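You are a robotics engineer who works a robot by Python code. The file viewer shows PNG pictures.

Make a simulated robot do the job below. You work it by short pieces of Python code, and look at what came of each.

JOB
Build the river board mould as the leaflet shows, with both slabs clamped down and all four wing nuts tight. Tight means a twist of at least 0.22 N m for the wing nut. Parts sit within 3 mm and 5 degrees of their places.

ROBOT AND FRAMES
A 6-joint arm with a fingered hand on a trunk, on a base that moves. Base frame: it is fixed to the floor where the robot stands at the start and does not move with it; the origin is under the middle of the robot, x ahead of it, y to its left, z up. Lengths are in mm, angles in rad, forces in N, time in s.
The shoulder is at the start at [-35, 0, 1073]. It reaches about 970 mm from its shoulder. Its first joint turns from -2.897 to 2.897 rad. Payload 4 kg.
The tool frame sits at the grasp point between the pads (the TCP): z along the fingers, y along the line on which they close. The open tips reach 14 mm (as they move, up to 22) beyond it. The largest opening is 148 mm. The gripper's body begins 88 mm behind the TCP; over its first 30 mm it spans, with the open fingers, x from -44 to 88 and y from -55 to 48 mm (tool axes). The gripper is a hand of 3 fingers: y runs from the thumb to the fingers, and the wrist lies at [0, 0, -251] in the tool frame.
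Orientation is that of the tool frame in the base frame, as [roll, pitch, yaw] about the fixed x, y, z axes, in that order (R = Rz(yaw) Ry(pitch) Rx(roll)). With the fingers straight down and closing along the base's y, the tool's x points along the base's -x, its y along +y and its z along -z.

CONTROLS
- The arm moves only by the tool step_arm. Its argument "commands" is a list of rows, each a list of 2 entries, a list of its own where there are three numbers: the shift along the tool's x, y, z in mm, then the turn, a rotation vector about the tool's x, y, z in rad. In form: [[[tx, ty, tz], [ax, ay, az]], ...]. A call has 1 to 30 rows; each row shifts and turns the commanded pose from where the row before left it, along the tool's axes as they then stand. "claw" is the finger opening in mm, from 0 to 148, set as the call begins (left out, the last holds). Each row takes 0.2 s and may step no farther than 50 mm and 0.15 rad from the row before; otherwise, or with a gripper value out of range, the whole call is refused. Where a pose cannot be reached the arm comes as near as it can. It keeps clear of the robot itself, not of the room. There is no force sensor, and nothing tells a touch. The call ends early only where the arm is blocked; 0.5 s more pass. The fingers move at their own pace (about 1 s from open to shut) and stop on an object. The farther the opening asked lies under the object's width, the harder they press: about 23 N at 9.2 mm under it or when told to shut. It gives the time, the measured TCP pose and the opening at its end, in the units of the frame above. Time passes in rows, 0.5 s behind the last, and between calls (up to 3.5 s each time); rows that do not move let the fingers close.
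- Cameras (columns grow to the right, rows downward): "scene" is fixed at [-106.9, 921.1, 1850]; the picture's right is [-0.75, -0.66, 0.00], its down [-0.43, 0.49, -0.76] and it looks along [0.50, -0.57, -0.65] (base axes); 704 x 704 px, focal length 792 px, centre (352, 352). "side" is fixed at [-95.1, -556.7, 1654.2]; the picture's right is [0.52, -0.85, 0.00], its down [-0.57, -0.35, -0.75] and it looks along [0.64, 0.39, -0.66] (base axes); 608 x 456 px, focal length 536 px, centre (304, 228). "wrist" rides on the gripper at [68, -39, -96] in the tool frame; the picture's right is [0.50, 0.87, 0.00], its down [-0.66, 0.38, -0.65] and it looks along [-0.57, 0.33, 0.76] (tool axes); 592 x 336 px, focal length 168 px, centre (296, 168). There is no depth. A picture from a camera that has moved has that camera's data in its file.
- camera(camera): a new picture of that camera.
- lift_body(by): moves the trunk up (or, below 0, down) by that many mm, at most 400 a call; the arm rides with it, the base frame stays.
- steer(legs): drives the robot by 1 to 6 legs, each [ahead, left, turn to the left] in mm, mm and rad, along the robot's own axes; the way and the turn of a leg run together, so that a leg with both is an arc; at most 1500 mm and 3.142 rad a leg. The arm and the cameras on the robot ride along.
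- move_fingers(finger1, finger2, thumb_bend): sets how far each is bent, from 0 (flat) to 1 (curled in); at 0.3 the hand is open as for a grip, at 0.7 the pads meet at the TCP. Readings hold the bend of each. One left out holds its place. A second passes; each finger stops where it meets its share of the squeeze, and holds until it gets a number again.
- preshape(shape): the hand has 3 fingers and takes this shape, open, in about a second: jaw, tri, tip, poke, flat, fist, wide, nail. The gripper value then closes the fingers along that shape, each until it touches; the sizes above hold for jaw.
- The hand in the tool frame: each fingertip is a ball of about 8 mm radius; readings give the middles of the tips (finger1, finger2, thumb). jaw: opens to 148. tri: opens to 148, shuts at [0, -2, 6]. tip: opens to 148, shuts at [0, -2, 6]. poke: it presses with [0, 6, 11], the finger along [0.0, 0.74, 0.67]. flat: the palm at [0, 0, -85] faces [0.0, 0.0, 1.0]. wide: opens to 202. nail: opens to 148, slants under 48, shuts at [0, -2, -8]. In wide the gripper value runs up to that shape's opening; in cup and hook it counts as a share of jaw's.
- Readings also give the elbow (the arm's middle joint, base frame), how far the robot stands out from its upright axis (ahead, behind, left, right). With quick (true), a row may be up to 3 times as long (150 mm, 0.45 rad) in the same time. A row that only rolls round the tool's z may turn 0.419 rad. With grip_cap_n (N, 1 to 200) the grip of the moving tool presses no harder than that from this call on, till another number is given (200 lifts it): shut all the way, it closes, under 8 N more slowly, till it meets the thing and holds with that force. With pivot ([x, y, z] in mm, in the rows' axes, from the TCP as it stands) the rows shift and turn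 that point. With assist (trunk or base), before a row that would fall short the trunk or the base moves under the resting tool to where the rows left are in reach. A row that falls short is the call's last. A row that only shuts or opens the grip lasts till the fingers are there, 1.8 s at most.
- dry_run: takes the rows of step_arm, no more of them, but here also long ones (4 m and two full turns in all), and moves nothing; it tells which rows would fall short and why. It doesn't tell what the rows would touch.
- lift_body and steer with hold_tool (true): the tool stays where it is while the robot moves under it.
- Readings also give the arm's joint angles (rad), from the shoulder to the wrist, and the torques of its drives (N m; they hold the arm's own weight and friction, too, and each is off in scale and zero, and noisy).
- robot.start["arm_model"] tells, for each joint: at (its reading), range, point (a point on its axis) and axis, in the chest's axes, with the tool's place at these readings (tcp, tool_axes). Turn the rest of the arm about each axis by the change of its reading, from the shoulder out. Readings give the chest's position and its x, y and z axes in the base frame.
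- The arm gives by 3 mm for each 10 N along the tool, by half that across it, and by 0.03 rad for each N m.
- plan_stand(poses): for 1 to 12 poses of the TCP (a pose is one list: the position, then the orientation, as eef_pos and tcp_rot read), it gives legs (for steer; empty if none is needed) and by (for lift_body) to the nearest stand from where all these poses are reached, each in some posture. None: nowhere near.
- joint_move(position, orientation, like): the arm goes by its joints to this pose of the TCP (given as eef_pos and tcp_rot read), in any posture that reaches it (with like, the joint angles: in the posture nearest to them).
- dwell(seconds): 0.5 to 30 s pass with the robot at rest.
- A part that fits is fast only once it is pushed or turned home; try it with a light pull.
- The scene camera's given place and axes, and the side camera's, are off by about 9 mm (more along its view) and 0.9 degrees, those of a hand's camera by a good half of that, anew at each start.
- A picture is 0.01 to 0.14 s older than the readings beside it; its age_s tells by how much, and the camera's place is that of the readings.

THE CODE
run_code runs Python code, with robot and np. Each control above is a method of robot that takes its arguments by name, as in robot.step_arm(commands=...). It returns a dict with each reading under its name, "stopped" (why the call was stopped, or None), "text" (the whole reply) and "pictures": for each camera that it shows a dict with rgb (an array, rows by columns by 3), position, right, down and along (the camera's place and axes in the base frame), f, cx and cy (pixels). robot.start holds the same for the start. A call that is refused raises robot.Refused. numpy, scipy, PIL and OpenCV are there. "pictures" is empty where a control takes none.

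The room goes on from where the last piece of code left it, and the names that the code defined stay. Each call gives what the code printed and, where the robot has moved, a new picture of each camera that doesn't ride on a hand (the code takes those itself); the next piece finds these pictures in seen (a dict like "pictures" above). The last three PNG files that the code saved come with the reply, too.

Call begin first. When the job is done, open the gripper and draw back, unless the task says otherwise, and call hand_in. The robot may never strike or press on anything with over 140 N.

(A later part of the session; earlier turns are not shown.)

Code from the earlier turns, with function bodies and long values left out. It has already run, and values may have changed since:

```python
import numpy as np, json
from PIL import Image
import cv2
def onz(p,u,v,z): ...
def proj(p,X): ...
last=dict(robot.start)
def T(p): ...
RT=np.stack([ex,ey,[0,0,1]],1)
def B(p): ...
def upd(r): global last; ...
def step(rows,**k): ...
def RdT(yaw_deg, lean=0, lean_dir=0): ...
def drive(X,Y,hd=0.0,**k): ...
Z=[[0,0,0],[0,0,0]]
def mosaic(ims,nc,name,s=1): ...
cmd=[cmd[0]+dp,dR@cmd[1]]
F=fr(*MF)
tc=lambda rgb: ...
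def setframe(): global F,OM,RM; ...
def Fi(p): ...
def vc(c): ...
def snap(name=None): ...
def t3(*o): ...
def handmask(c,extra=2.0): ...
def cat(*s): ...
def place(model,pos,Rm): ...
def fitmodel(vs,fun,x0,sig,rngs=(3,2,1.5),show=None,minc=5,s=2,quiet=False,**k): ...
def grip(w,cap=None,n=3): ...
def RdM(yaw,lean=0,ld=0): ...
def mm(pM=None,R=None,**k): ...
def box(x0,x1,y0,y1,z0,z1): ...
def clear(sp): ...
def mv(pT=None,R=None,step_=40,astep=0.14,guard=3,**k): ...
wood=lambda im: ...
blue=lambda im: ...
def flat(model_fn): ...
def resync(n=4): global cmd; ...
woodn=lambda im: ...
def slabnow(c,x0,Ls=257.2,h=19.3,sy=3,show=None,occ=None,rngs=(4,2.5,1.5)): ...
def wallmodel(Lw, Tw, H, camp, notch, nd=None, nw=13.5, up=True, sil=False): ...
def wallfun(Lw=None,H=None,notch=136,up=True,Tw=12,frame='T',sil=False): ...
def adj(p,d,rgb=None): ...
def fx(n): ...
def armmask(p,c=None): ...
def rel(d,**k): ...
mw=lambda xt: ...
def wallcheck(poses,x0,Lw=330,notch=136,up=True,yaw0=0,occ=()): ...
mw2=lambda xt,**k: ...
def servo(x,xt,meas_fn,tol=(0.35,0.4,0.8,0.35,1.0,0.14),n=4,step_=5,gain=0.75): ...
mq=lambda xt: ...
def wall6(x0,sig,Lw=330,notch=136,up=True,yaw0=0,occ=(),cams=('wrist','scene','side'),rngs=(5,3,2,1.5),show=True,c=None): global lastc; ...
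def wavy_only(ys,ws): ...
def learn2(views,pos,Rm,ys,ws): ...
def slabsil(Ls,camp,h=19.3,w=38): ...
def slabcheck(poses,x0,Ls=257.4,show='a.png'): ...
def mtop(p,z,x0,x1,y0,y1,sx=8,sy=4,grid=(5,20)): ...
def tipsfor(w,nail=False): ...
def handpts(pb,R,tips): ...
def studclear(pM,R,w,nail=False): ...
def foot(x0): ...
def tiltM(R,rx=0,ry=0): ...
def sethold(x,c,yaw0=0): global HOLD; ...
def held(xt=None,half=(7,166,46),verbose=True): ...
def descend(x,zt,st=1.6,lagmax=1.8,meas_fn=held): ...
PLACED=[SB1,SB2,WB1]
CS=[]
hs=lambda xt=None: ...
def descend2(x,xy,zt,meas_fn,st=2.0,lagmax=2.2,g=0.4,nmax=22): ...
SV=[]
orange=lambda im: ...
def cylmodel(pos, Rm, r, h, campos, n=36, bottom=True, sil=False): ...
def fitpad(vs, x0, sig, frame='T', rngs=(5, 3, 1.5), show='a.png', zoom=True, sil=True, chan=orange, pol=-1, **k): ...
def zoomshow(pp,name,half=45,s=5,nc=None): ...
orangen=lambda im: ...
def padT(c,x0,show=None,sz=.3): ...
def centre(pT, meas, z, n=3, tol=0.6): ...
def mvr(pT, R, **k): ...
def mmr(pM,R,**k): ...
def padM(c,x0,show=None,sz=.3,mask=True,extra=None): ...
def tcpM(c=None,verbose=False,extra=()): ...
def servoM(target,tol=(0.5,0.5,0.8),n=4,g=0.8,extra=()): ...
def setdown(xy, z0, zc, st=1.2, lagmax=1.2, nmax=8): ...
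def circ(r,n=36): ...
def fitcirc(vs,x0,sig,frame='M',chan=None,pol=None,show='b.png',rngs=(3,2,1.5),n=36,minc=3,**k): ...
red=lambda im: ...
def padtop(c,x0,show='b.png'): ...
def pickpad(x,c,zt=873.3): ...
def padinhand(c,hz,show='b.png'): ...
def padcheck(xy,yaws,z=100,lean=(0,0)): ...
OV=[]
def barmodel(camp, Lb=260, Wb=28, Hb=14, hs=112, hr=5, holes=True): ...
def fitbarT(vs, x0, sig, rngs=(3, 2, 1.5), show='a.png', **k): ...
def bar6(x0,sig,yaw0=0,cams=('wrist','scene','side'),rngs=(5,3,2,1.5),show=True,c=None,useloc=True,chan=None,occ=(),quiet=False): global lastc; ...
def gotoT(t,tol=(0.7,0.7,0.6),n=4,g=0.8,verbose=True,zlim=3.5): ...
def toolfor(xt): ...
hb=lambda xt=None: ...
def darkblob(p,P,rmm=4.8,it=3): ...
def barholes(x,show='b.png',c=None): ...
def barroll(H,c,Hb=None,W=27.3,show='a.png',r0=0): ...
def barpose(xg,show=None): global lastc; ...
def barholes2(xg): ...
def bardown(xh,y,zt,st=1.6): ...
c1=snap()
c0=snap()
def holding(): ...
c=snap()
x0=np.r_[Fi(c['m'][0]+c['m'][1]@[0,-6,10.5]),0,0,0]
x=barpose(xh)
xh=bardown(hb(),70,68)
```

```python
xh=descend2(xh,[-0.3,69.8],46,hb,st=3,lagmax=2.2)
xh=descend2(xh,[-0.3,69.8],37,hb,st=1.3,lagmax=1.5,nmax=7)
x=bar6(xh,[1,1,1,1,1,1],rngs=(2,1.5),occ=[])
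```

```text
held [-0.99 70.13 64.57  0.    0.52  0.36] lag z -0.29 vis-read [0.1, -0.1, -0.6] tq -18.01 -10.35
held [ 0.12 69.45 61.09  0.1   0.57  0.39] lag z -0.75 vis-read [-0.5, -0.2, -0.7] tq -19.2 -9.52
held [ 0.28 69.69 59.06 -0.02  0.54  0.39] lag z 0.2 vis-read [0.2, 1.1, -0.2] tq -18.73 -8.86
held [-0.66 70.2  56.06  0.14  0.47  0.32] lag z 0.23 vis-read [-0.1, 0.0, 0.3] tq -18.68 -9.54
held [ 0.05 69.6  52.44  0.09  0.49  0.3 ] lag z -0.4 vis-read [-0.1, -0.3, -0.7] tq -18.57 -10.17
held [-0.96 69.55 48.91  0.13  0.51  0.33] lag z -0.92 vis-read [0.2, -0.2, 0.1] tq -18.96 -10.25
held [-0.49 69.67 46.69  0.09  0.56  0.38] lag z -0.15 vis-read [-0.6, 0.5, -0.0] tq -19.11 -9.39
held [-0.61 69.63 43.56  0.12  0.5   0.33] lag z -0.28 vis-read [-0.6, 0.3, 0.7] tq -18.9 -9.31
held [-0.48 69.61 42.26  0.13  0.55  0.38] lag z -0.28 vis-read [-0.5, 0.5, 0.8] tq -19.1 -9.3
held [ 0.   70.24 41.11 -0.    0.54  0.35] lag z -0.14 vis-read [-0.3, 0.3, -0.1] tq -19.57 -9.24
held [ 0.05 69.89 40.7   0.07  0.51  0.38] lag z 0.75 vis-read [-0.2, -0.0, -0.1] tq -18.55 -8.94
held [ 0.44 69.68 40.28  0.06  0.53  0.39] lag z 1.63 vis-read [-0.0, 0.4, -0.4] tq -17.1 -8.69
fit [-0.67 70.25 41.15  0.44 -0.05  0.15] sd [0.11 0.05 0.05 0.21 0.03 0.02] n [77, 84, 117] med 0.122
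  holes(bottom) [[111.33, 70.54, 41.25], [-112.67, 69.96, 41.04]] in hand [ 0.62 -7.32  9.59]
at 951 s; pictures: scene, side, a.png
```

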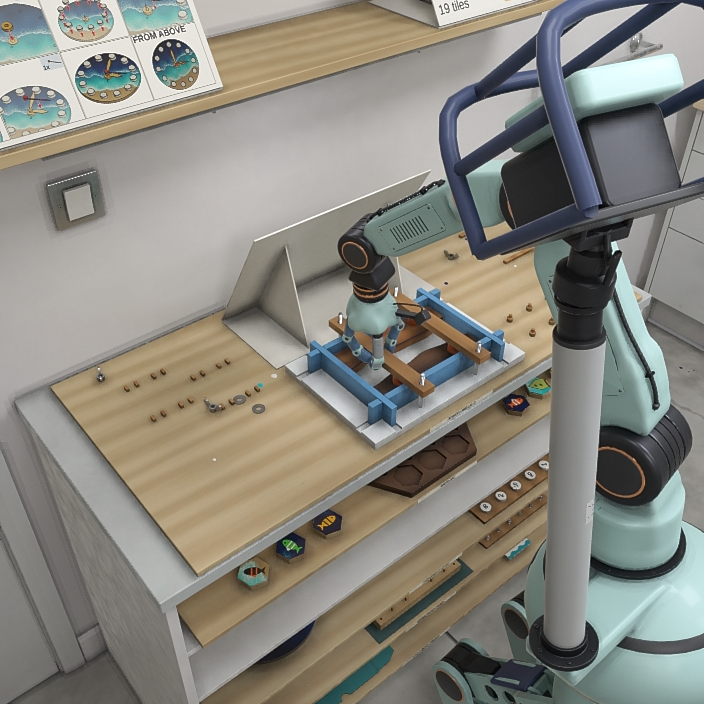

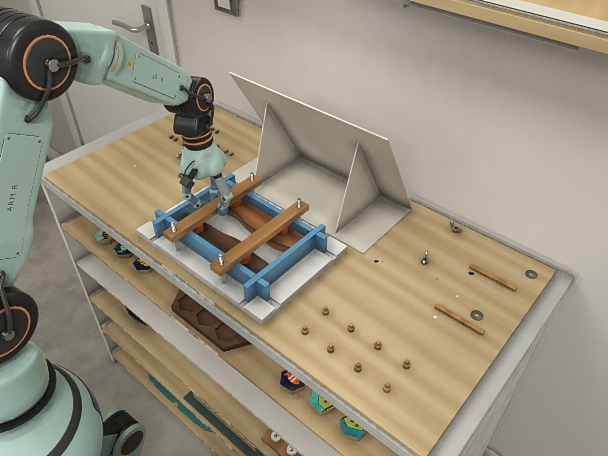

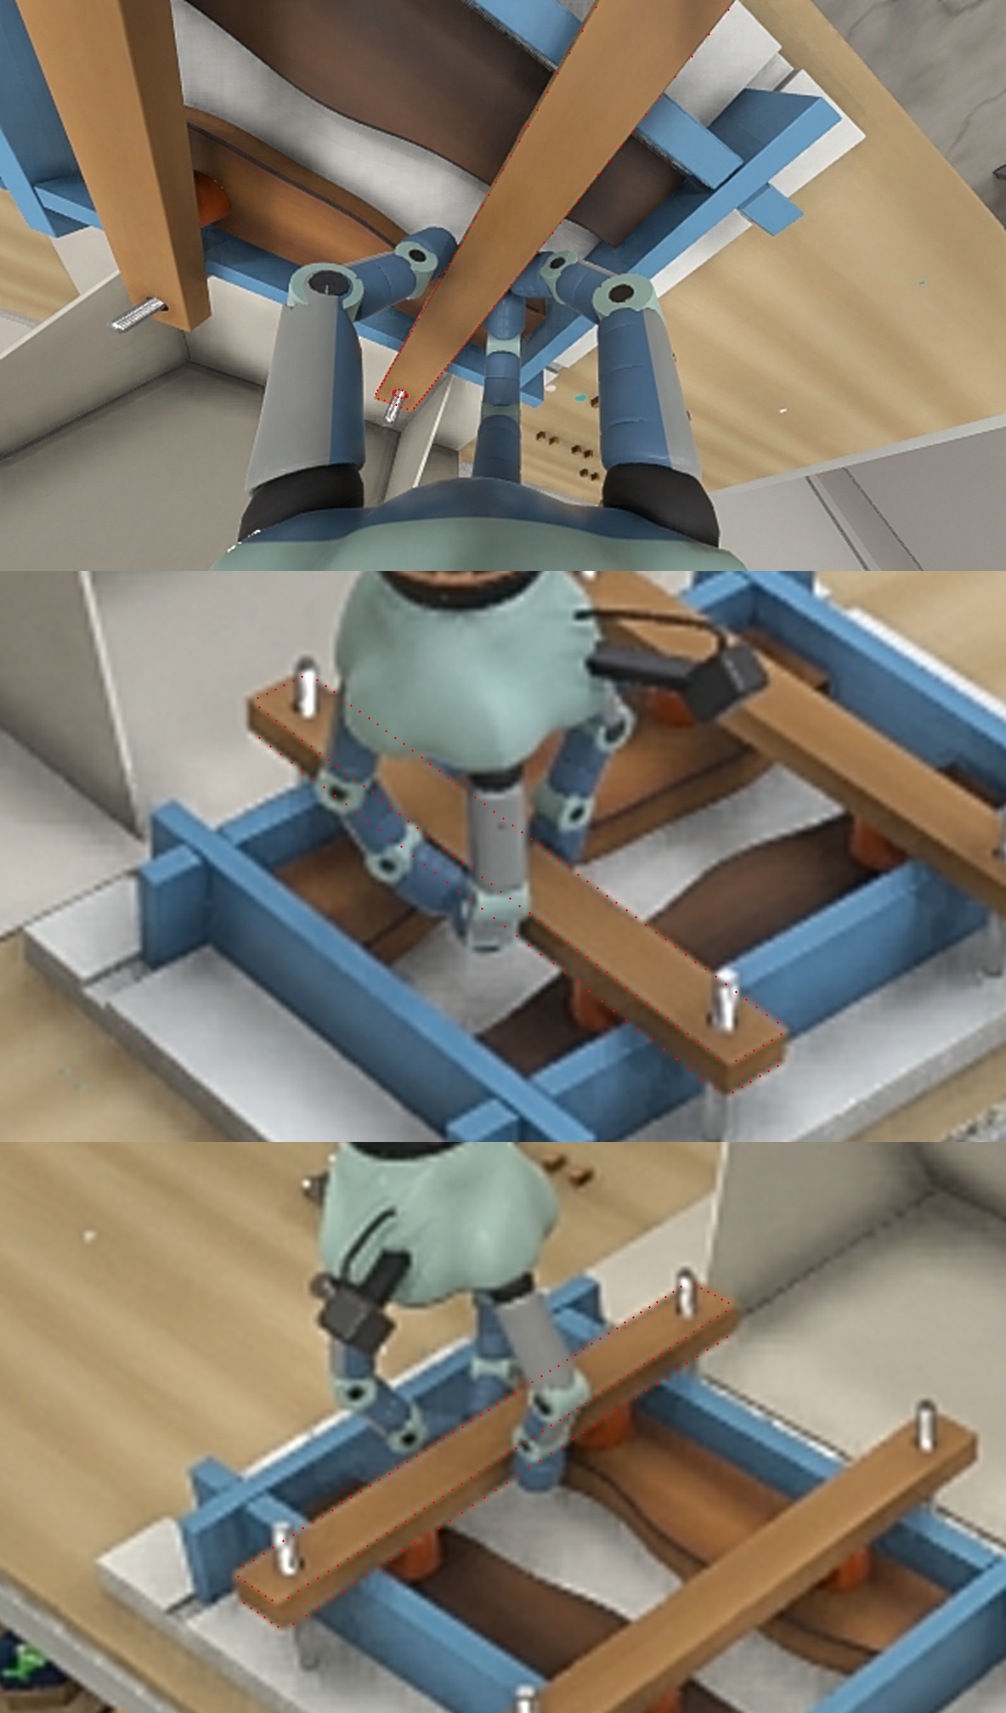

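```python
rel([0,0,1.5]);grip(42);grip(50,n=2);rel([0,0,50],step_=12)
BB2=box(-129,129,56,84,41,56);PLACED.append(BB2)
mm([0,150,130],RdM(0),quiet=True)
mv([600,372,960],RdT(-30),quiet=True)
upd(robot.preshape(shape='nail'));print(last['fingertips'],last['width'])
WV=[]
for yaw in (-30,-120,30):
    mv([623,372,905],RdT(yaw),quiet=True,claw=60 if yaw!=30 else 36,hold=2);c=snap();WV.append(c);print(last['fingertips'],last['width'])
mosaic([c['rgb'] for c in WV],1,'a.png',1.6)
```

```text
grip 42.4 [[25.8, 14.7, 5.5], [-25.5, 15.2, 5.6], [0.2, -28.6, 6.0]] 
grip 49.5 [[28.7, 15.4, 6.2], [-28.0, 17.3, 6.5], [-0.2, -33.8, 6.1]] 
[[70.1, 40.1, 7.1], [-70.7, 40.7, 5.9], [-1.0, -80.5, 6.1]] 139.0
[[34.2, 20.8, 1.1], [-35.8, 20.3, 2.2], [0.5, -52.0, 6.3]] 77.1
[[32.8, 18.6, -0.6], [-32.2, 19.0, -1.1], [0.0, -37.9, -1.2]] 59.9
[[22.3, 12.7, -8.2], [-22.1, 13.0, -8.4], [0.2, -25.6, -8.0]] 35.2
at 967 s; pictures: scene, side, a.png
```

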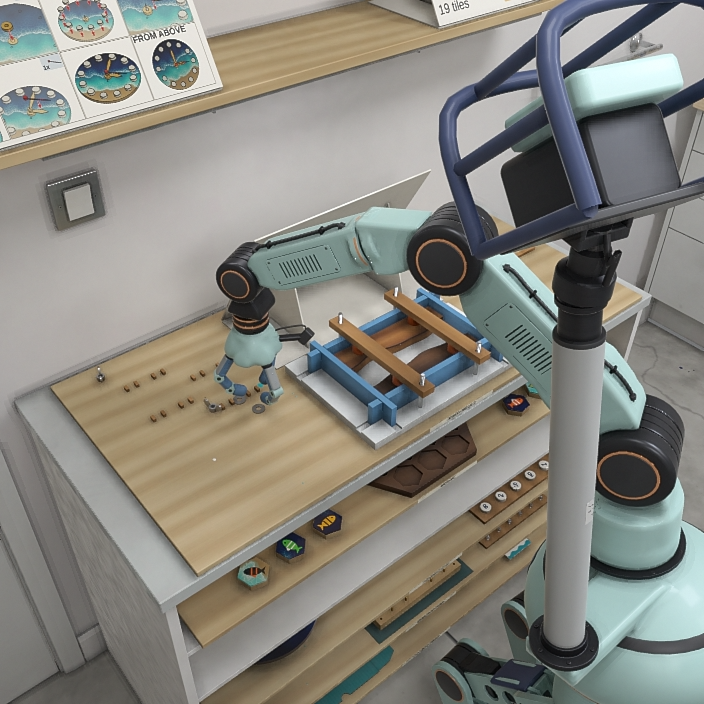

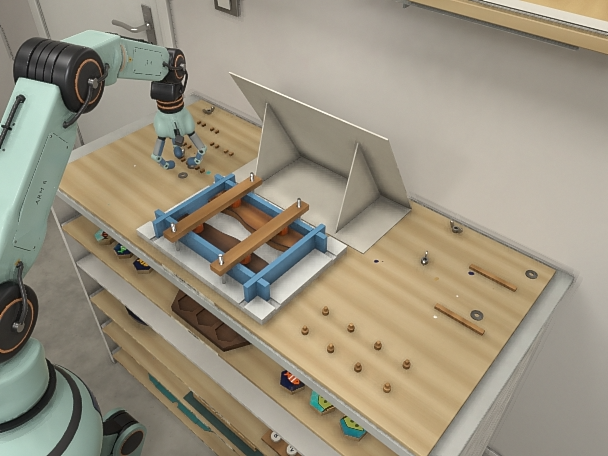

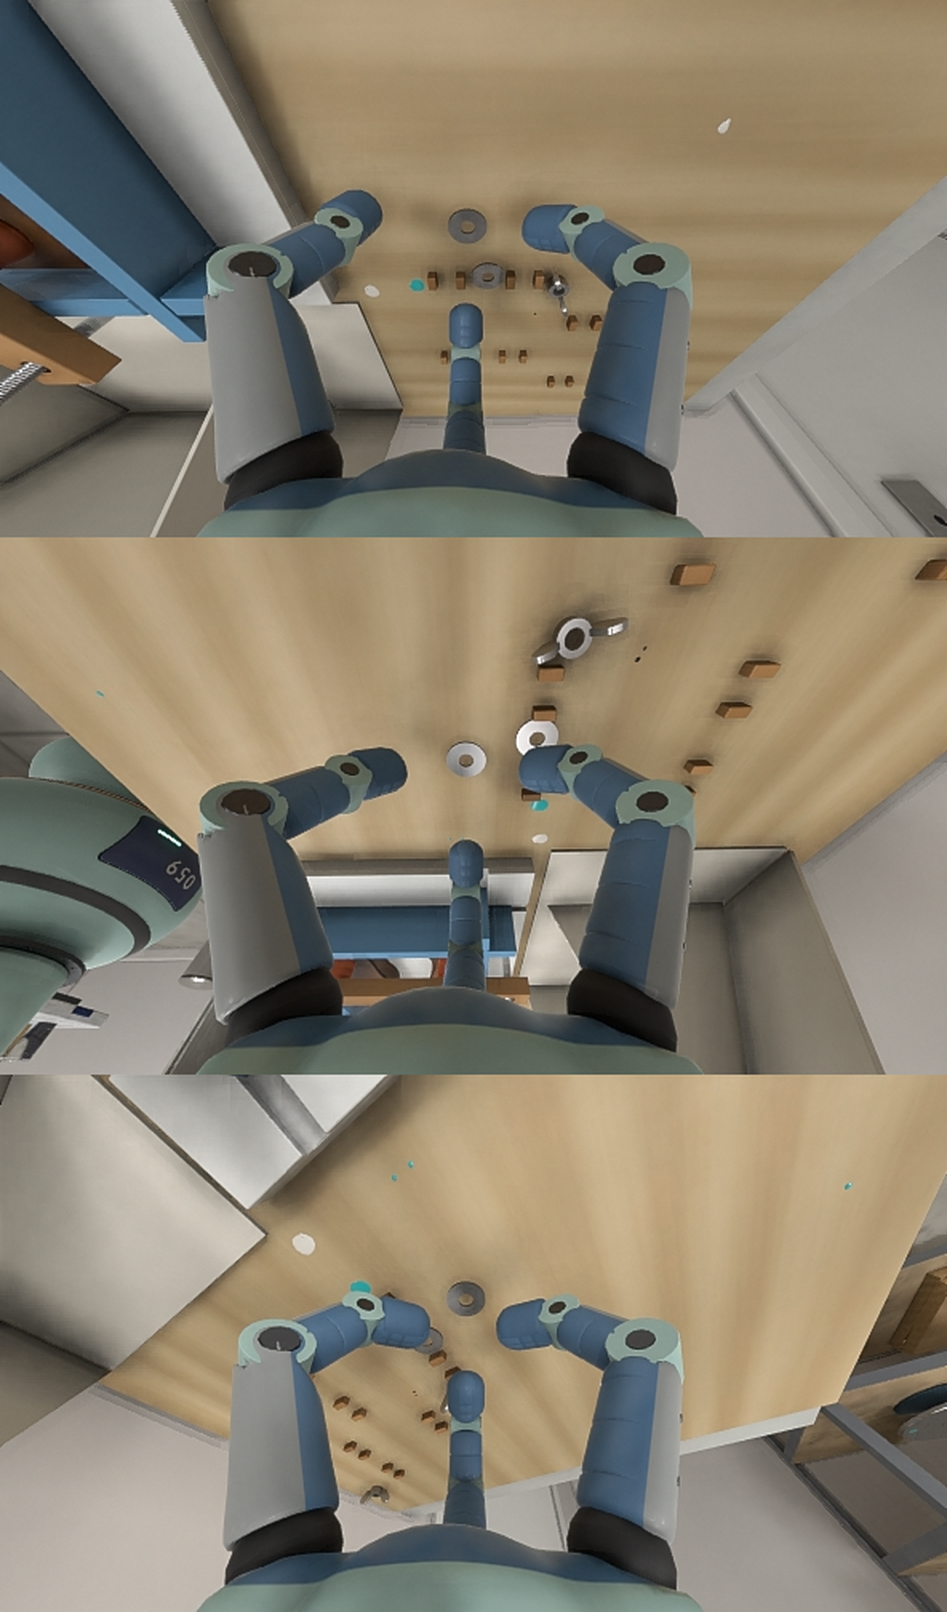

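```python
def ringmodel(ro,ri,n=32): 
    a,b=circ(ro,n),circ(ri,n//2);return cat(a,(b[0],b[1],-b[2]))
sat=lambda im: 300*(im[...,0]-im[...,2])/(im.sum(2)+30)
def fitring(vs,x0,sig,frame='T',chan=wood,pol=1,show='b.png',rngs=(4,2.5,1.5),**k):
    pr=(lambda x:(B(x[:3]),RT)) if frame=='T' else (lambda x:(F(x[:3]),RM))
    fun=lambda x,p:place(ringmodel(x[3],x[4]),*pr(x))
    x=fitmodel(vs,fun,x0,sig,rngs,chan=chan,pol=pol,minc=2.5,**k)
    if show: zoomshow([(p,fun(x,p)[0]) for p,m in vs],show,half=25,s=9)
    return x
vs=[(vc(c),handmask(c)) for c in WV]
xw_=fitring(vs,[623,372,863,12,4.5],[4,4,2,2,1])
for v in vs: fitring([v],xw_,[3,3,.05,1,1],show=None)
ims=[]
for c in (WV[1],WV[0],SV[1],c1):
    p=vc(c);uv=proj(p,B([672,438,872])).astype(int);im=np.pad(p['rgb'],((60,60),(60,60),(0,0)))[uv[1]+20:uv[1]+100,uv[0]+20:uv[0]+100];ims.append(cv2.resize(im,(560,560),interpolation=cv2.INTER_CUBIC))
mosaic(ims,2,'a.png')
```

```text
fit [623.24 371.71 863.36  12.11   3.95] sd [0.04 0.04 0.06 0.03 0.04] n [48, 48, 48] med 0.181
fit [623.04 372.44 863.36  11.91   4.08] sd [0.06 0.05 0.05 0.04 0.06] n [48] med 0.081
fit [623.1  371.64 863.36  12.12   3.94] sd [0.04 0.06 0.05 0.04 0.06] n [48] med 0.052
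fit [623.64 371.41 863.36  11.92   4.07] sd [0.05 0.05 0.05 0.04 0.06] n [48] med 0.068
at 967 s; pictures: b.png, a.png
```

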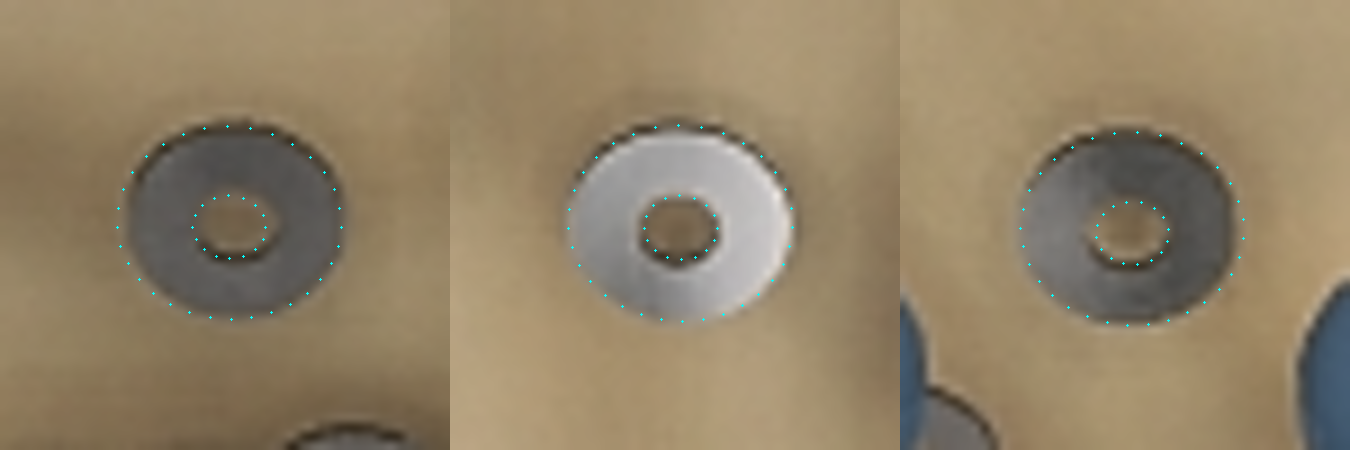

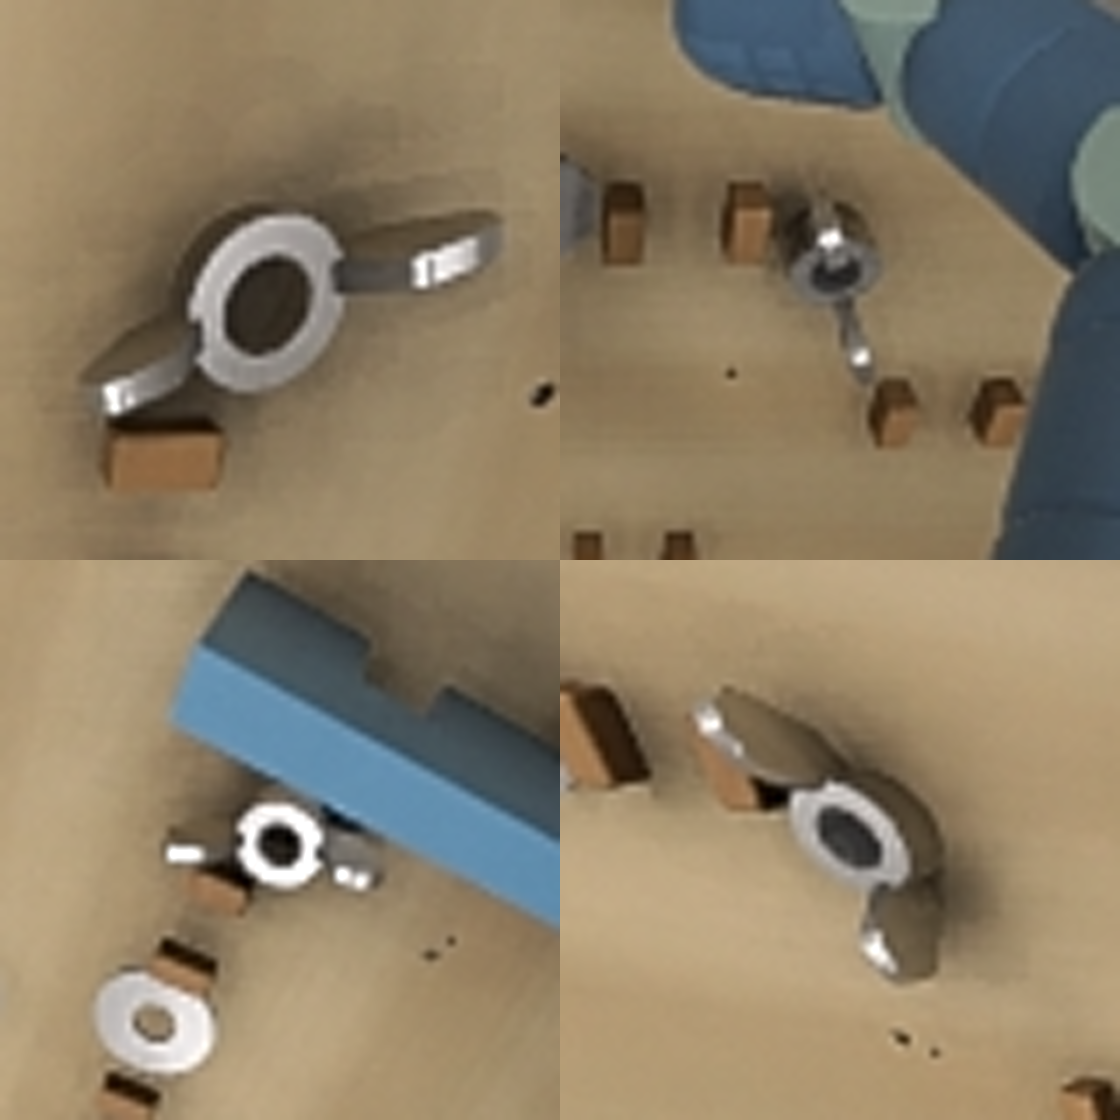

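```python
def washerT(c,x0,z=863.6,show=None):
    return fitring([(vc(c),handmask(c,1))],[x0[0],x0[1],z,12,4.2],[3,3,.05,.3,.3],chan=None,pol=None,show=show,rngs=(3,2,1.5),quiet=True)
def touchdown(z0,zmin,st=1.0,thr=2.0):
    # step down until joint 2's torque shows the contact; returns measured z
    base=[]
    for i in range(3): upd(robot.step_arm(commands=[Z]));base.append(last['joint torques'][1])
    b=np.mean(base)
    while T(cmd[0])[2]-st>=zmin:
        mv(T(cmd[0])+[0,0,-st],quiet=True,step_=2);c=snap();tq=last['joint torques'][1]-b
        print('  cmd',round(T(cmd[0])[2],1),'at',T(c['m'][0]),'dtq',round(tq,1),[t[2] for t in last['fingertips']])
        if tq>thr: break
    return c
mv([623.3,371.8,880],RdT(34),quiet=True,claw=35,step_=12)
c,x,e=centre([623.3,371.8],washerT,875,tol=0.6);print(x)
mv(T(cmd[0])+[0,0,e[2]-7],quiet=True,step_=4)
c=touchdown(868,857);Image.fromarray(c['rgb']).resize((1184,672),Image.LANCZOS).save('a.png');print(washerT(c,x,show='b.png'))
```

```text
offset [-0.95  0.71 -4.16]
  offset [-0.23 -0.01 -2.3 ]
[622.95 373.07 863.6   12.27   3.96]
  cmd 867.2 at [623.46 370.99 866.88] dtq 0.4 [-8.2, -8.4, -8.0]
  cmd 866.2 at [623.7  371.02 866.1 ] dtq 0.6 [-8.2, -8.4, -8.0]
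  cmd 865.2 at [623.04 371.73 863.9 ] dtq -0.0 [-8.2, -8.4, -8.0]
  cmd 864.2 at [623.3  372.74 863.23] dtq -0.2 [-8.2, -8.4, -8.0]
  cmd 863.2 at [624.07 372.05 862.84] dtq -0.1 [-8.2, -8.4, -8.0]
  cmd 862.2 at [623.89 373.52 861.47] dtq 0.4 [-8.2, -8.4, -8.0]
  cmd 861.2 at [623.2  373.22 860.89] dtq 2.7 [-8.4, -8.4, -8.1]
[622.79 372.71 863.6   12.19   3.84]
at 974 s; pictures: scene, side, a.png, b.png
```

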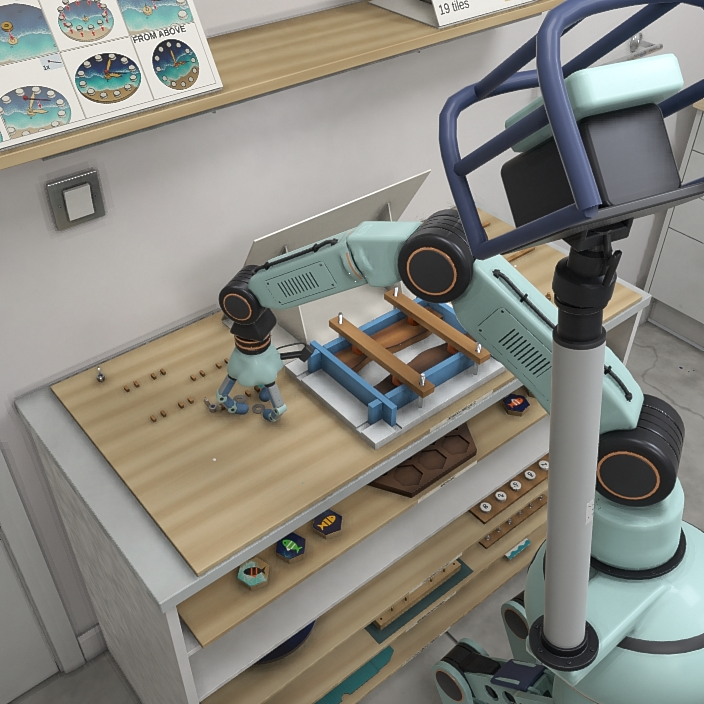

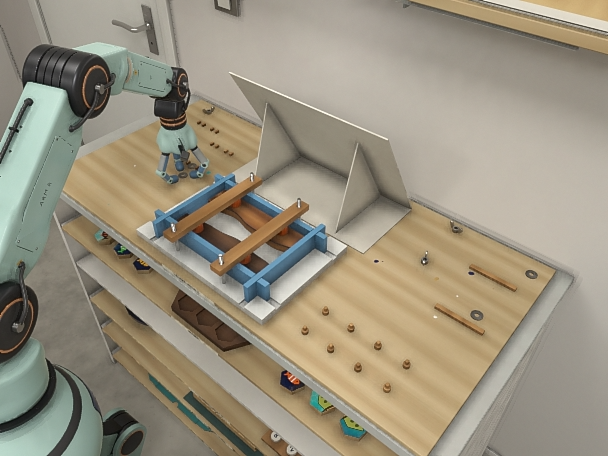

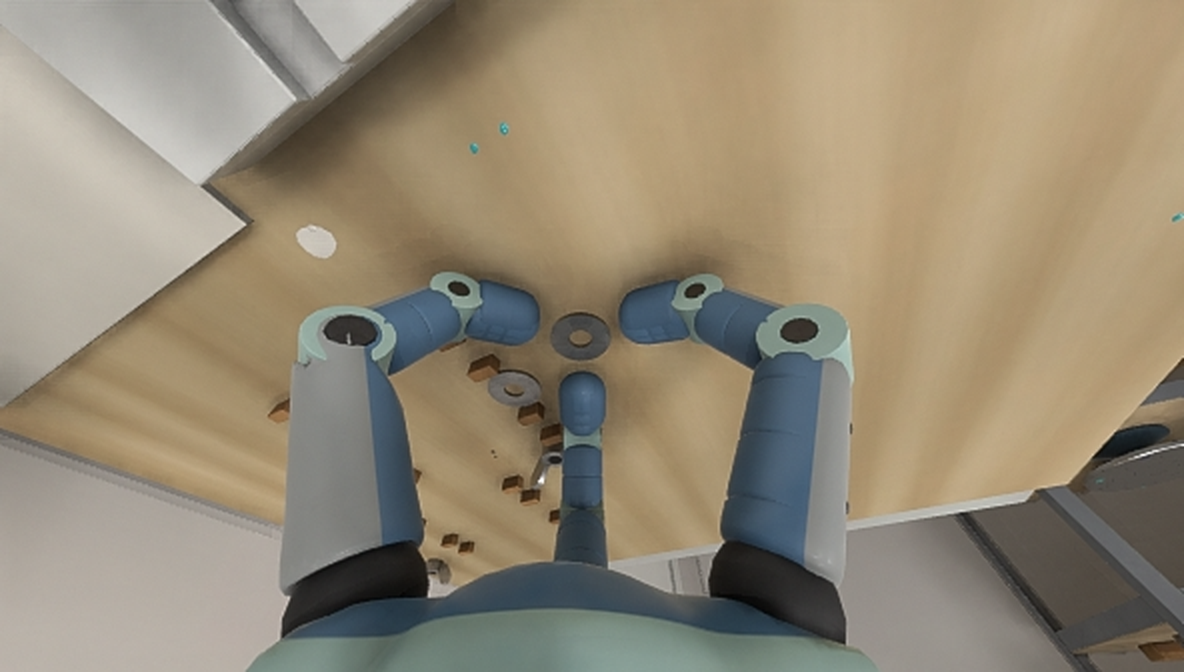

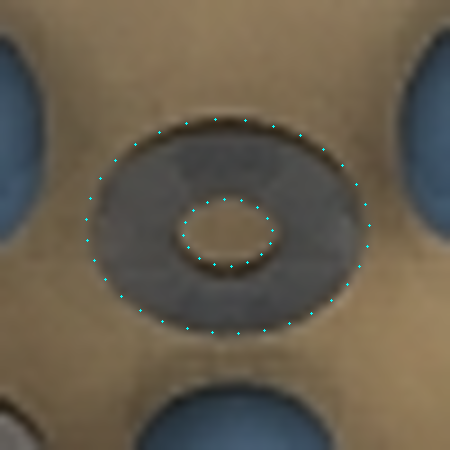

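```python
r=step([Z],claw=0,grip_cap_n=5);print(r['width'],r['fingertips']);r=step([Z]*3);print(r['width'],r['fingertips']);c0=snap()
mv(T(cmd[0])+[0,0,16],step_=8,quiet=True);c=snap();print(last['width'],last['fingertips'])
mosaic([cv2.resize(q['rgb'][100:250,190:390],None,fx=4.5,fy=4.5,interpolation=cv2.INTER_CUBIC) for q in (c0,c)],1,'a.png')
```

```text
23.4 [[16.1, 9.3, -8.1], [-16.2, 9.0, -8.6], [-0.2, -19.1, -9.3]]
18.9 [[13.6, 7.8, -7.5], [-14.2, 8.4, -9.0], [0.3, -18.1, -9.3]]
18.8 [[13.6, 7.8, -7.5], [-14.0, 8.5, -8.2], [0.3, -18.1, -9.3]]
at 976 s; pictures: scene, side, a.png
```

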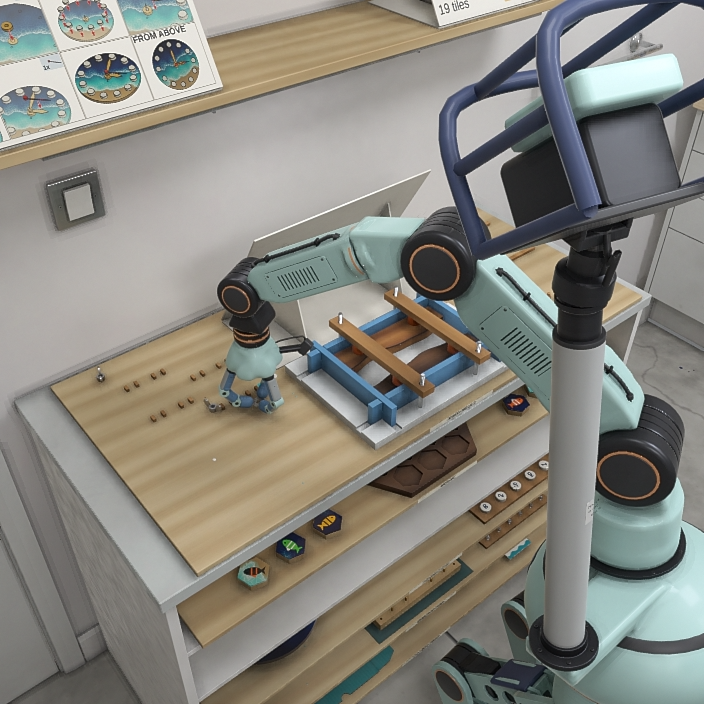

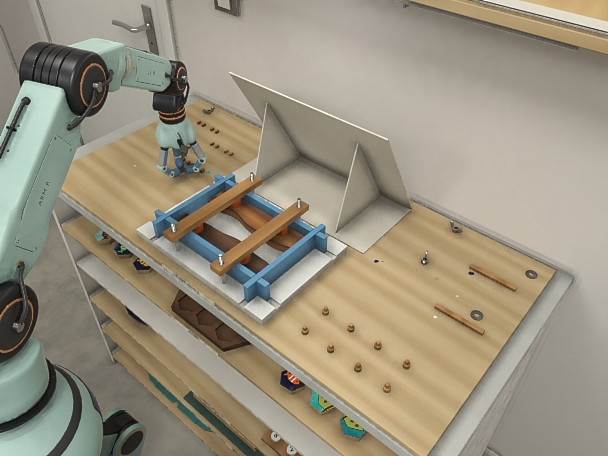

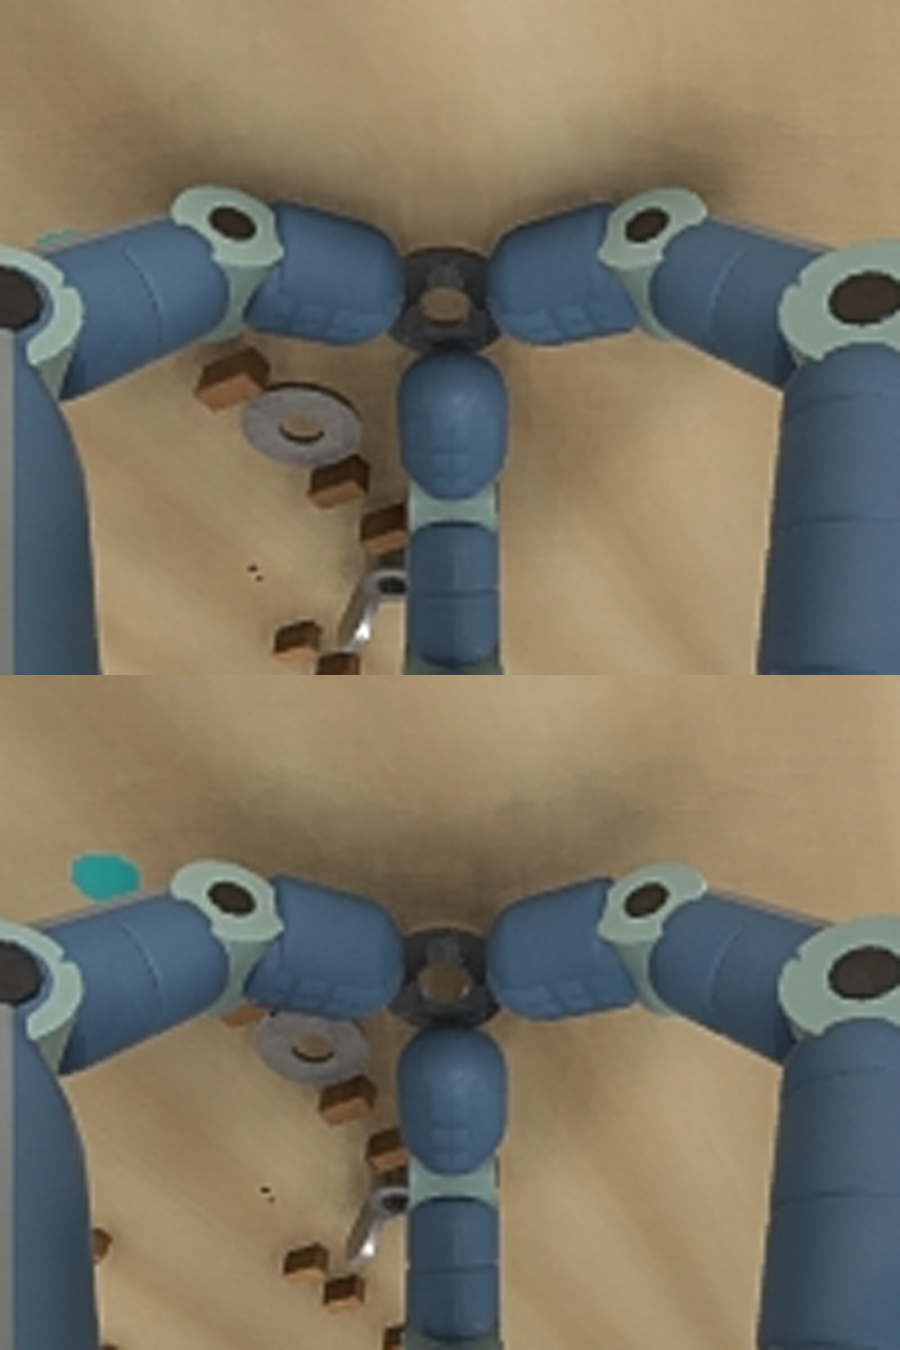

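```python
def washer_inhand(c,z=-1.8,show='b.png',x0=(0,-1)):
    p=tc(c['rgb']);m=handmask(c,-0.5)
    fun=lambda x,p:place(ringmodel(x[3],x[4],48),np.array(x[:3]),np.eye(3))
    x=fitmodel([(p,m)],fun,[x0[0],x0[1],z,12.2,3.9],[2,2,.02,.2,.2],(2.5,1.5),minc=2)
    if show: zoomshow([(p,fun(x,p)[0])],show,half=25,s=12)
    return x[:3]
w0=washer_inhand(c0,show=None);w1=washer_inhand(c,show=None)
mv([600,360,930],step_=12,quiet=True);mv([560,300,1000],RdT(-30),step_=25,quiet=True)
mm([-112,70,115],RdM(-30),quiet=True,step_=30);mm([-112,70,90],step_=10,quiet=True)
p,c=tcpM(verbose=True);wi=washer_inhand(c)
print('washer in mould frame',Fi(c['v'][0]+c['v'][1]@wi))
im=cv2.resize(c['rgb'][90:250,190:390],None,fx=5,fy=5,interpolation=cv2.INTER_CUBIC)
for q in (proj(vc(c),F(np.array([-112,70,74.]))+circ(3.3,12)[0])-[190,90])*5: cv2.circle(im,(int(q[0]),int(q[1])),1,(255,0,0),-1)
Image.fromarray(im).save('a.png')
sc_,sd_=fx('scene'),fx('side')
for a_,b_ in (((287,245),(267,102)),((388,203),(358,142))): print(t3((sc_,*a_),(sd_,*b_)))
print(T(onz(sc_,307,346,863)),T(onz(sd_,338,231,863)))
```

```text
fit [ 0.44 -1.36 -1.8  12.43  3.99] sd [0.05 0.06 0.02 0.05 0.05] n [42] med 0.119
fit [-0.3  -1.   -1.8  11.91  4.65] sd [0.05 0.05 0.02 0.05 0.04] n [40] med 0.092
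loc d [ 1.27  0.52  0.03  1.06  2.72 -0.3 ] tcp [-112.02   70.66   88.07] tilt [-0.65  0.52  1.86]
fit [-0.74 -1.12 -1.8  12.03  4.37] sd [0.05 0.05 0.02 0.05 0.04] n [40] med 0.063
washer in mould frame [-111.93   69.33   89.88]
(array([ 762.14,  202.67, 1071.05]), [0.6, 0.6])
(array([ 768.7 ,  -46.51, 1069.52]), [1.0, 1.0])
[712.18 201.17 863.  ] [719.02 -48.06 863.  ]
at 983 s; pictures: scene, side, b.png, a.png
```

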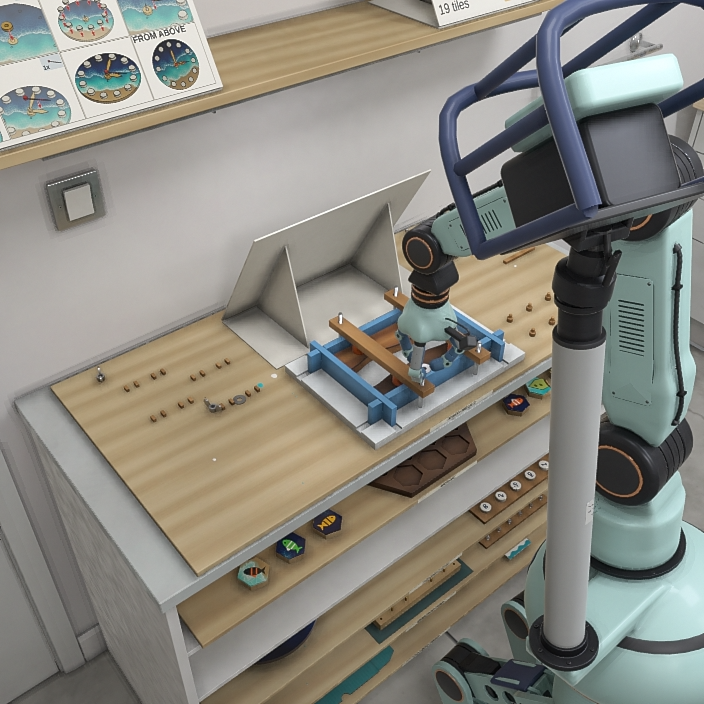

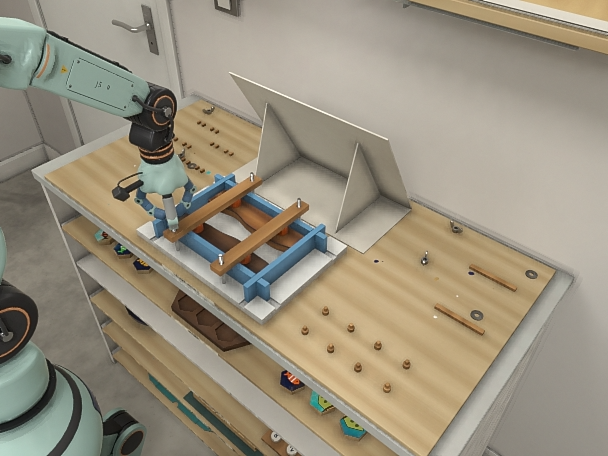

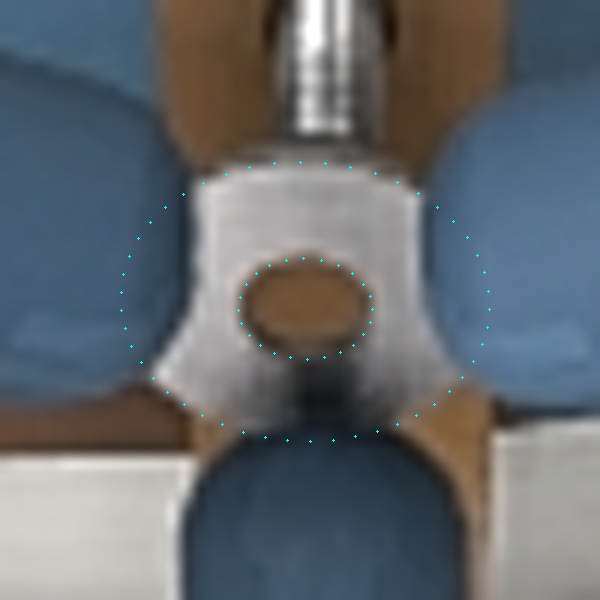

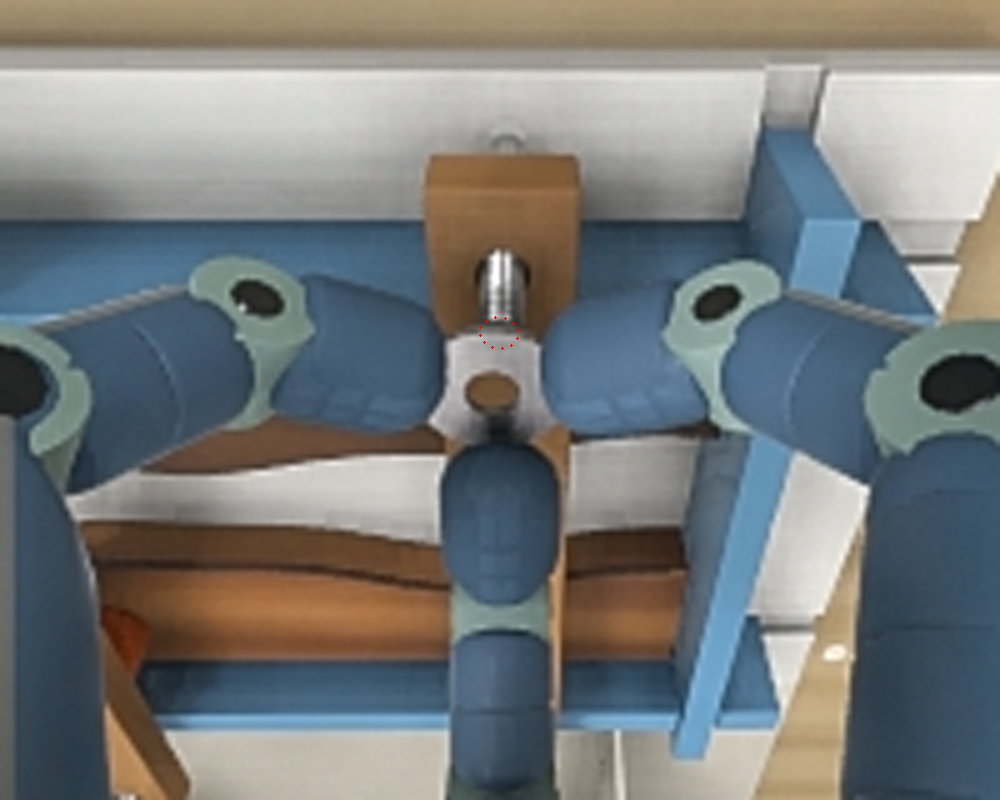

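```python
def partM(off,c=None):
    p,c=tcpM(c);return Fi(c['v'][0]+c['v'][1]@np.array(off,float)),c
def servoP(off,target,tol=(0.3,0.3,0.8),n=5,g=0.7):
    for i in range(n+1):
        p,c=partM(off);e=np.array(target)-p
        print('  part',p,'vis-read',np.round((c['v'][0]-c['m'][0])@RM,1).tolist(),'tq',last['joint torques'][1],last['joint torques'][3])
        if np.all(np.abs(e)<tol) or i==n: break
        rel(e*np.where(np.abs(e)>1.5,1,g)*(np.abs(e)>np.array(tol)*.6),step_=5)
    return p,c
def lookstud(c,s,name='a.png',half=32,sc=12,ret=False):
    p=vc(c);uv=proj(p,c['v'][0]).astype(int);o=uv-half
    im=cv2.resize(c['rgb'][o[1]:o[1]+2*half,o[0]:o[0]+2*half],None,fx=sc,fy=sc,interpolation=cv2.INTER_CUBIC)
    for q in (proj(p,F(np.array([s[0],s[1],74.]))+circ(3.3,12)[0])-o)*sc: cv2.circle(im,(int(q[0]),int(q[1])),1,(255,0,0),-1)
    if ret: return im
    Image.fromarray(im).save(name)
WOFF=[0,-1.4,-0.8]
p,c=servoP(WOFF,[-112,70,77]);lookstud(c,(-112,70));print(washer_inhand(c,z=-2.8,show=None))
```

```text
part [-112.7    69.45   88.88] vis-read [1.2, 0.7, 0.0] tq -11.57 -9.03
  part [-112.59   70.19   77.38] vis-read [-0.5, -0.2, -0.4] tq -13.12 -8.51
  part [-112.23   69.56   77.46] vis-read [-0.9, 0.5, -0.2] tq -12.08 -9.44
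  part [-112.21   69.55   77.46] vis-read [-0.8, 0.4, -0.2] tq -12.44 -9.22
  part [-112.18   69.56   77.46] vis-read [-0.8, 0.4, -0.2] tq -12.53 -8.85
  part [-111.4    70.4    77.19] vis-read [1.2, 0.7, -0.6] tq -12.79 -8.6
fit [ 0.35 -1.87 -2.8  11.98  4.27] sd [0.05 0.05 0.02 0.05 0.05] n [42] med 0.095
[ 0.35 -1.87 -2.8 ]
at 985 s; pictures: scene, side, a.png
```

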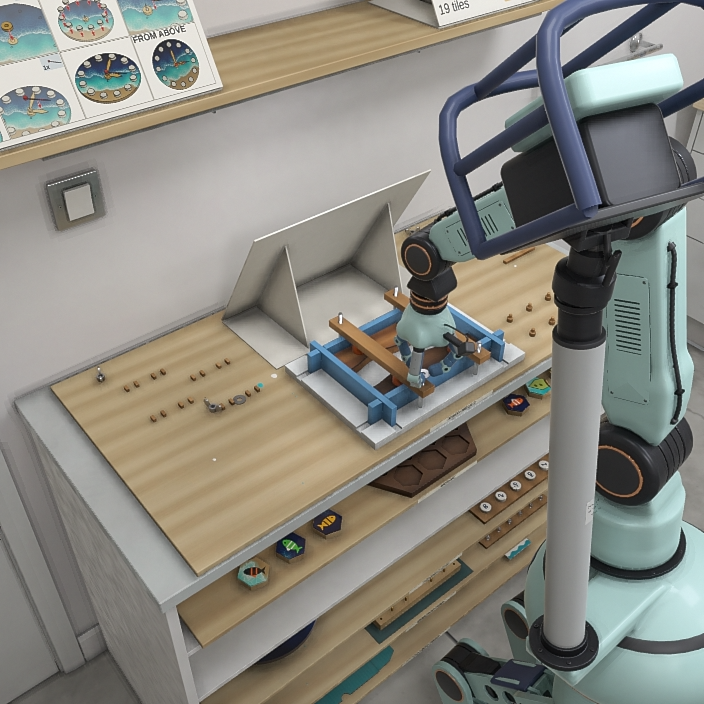

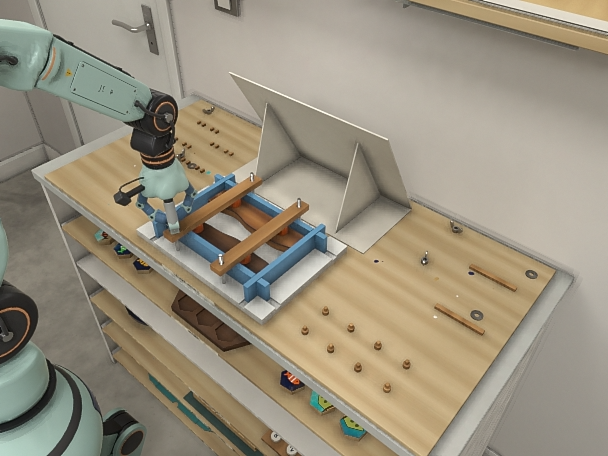

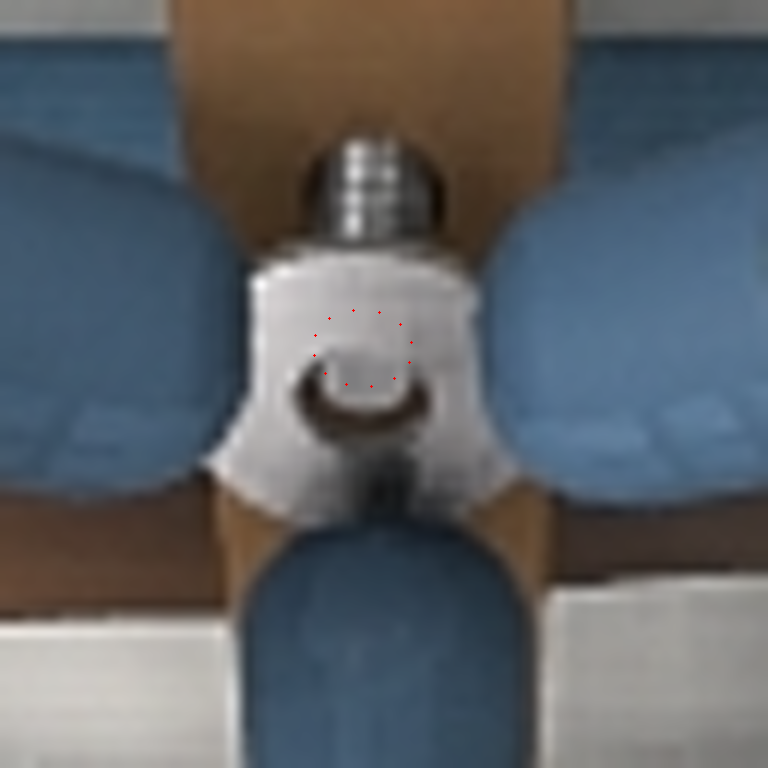

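```python
ims=[]
for cc_,s in ((CS[0][0],(-112,70)),(CS[0][0],(112,70)),(CS[1][0],(-112,-70)),(OV[0],(-112,-70)),(OV[0],(112,-70)),(OV[2],(-112,70)),(OV[2],(112,70)),(OV[1],(112,70))):
    ims.append(mtop(vc(cc_),76,s[0]-10,s[0]+10,s[1]-10,s[1]+10,16,16,grid=(5,5)))
mosaic(ims,4,'a.png');print([np.round(Fi(vc(q)['position'])).tolist() for q in (CS[0][0],CS[1][0],OV[0],OV[2],OV[1])])
```

```text
[[-19.0, 146.0, 200.0], [-33.0, -148.0, 200.0], [3.0, 26.0, 232.0], [-39.0, -45.0, 231.0], [-76.0, 3.0, 231.0]]
at 985 s; pictures: a.png
```

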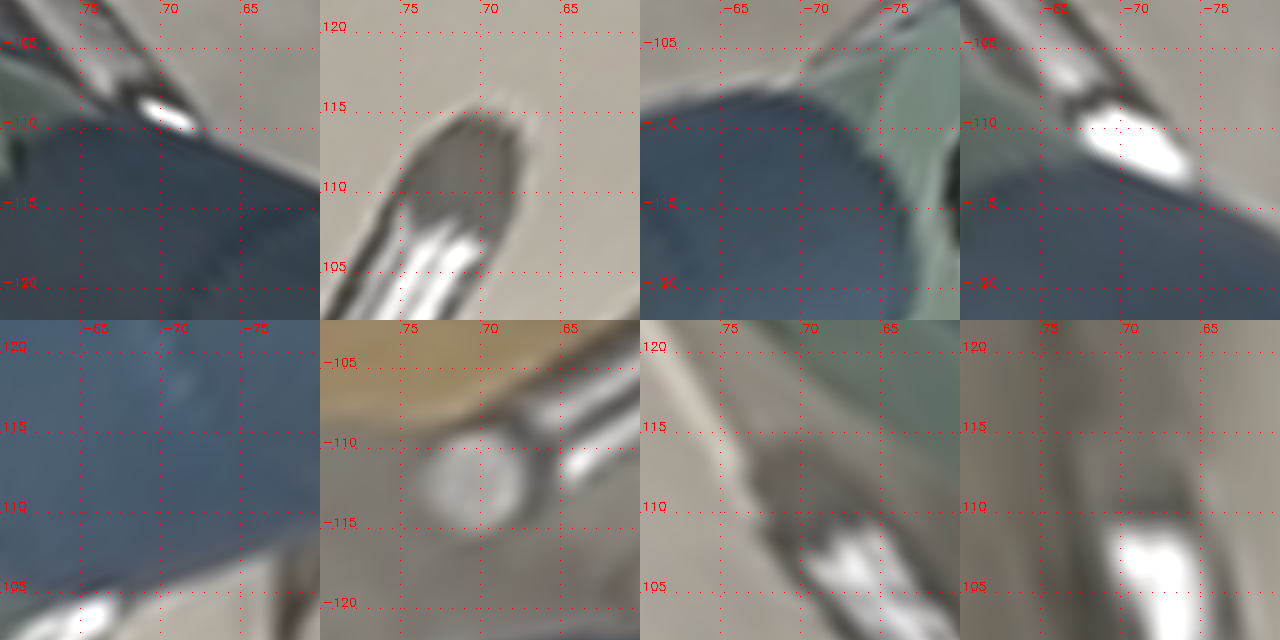

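```python
ims=[]
for i in range(4):
    rel([0.1 if i==0 else 0,0,-1.3],step_=2);p,c=partM(WOFF);print(p,last['joint torques'][1],last['width']);ims.append(lookstud(c,(-112,70),ret=True,sc=8))
    wi=washer_inhand(c,z=-2.8,show=None)
mosaic(ims,2,'a.png')
```

```text
[-110.18   71.41   76.19] -13.0 18.5
fit [ 0.3  -1.95 -2.8  11.98  4.3 ] sd [0.05 0.05 0.02 0.05 0.05] n [45] med 0.123
[-111.07   70.45   75.29] -12.57 18.5
fit [ 0.23 -2.72 -2.8  11.8   3.63] sd [0.06 0.06 0.02 0.06 0.05] n [44] med 0.243
[-111.76   70.91   74.37] -12.63 18.5
fit [ 0.31 -2.05 -2.8  11.99  4.42] sd [0.05 0.05 0.02 0.05 0.05] n [41] med 0.103
[-110.28   71.06   73.3 ] -12.31 18.5
fit [ 0.31 -2.06 -2.8  11.99  4.33] sd [0.05 0.05 0.02 0.05 0.05] n [43] med 0.139
at 987 s; pictures: scene, side, a.png
```

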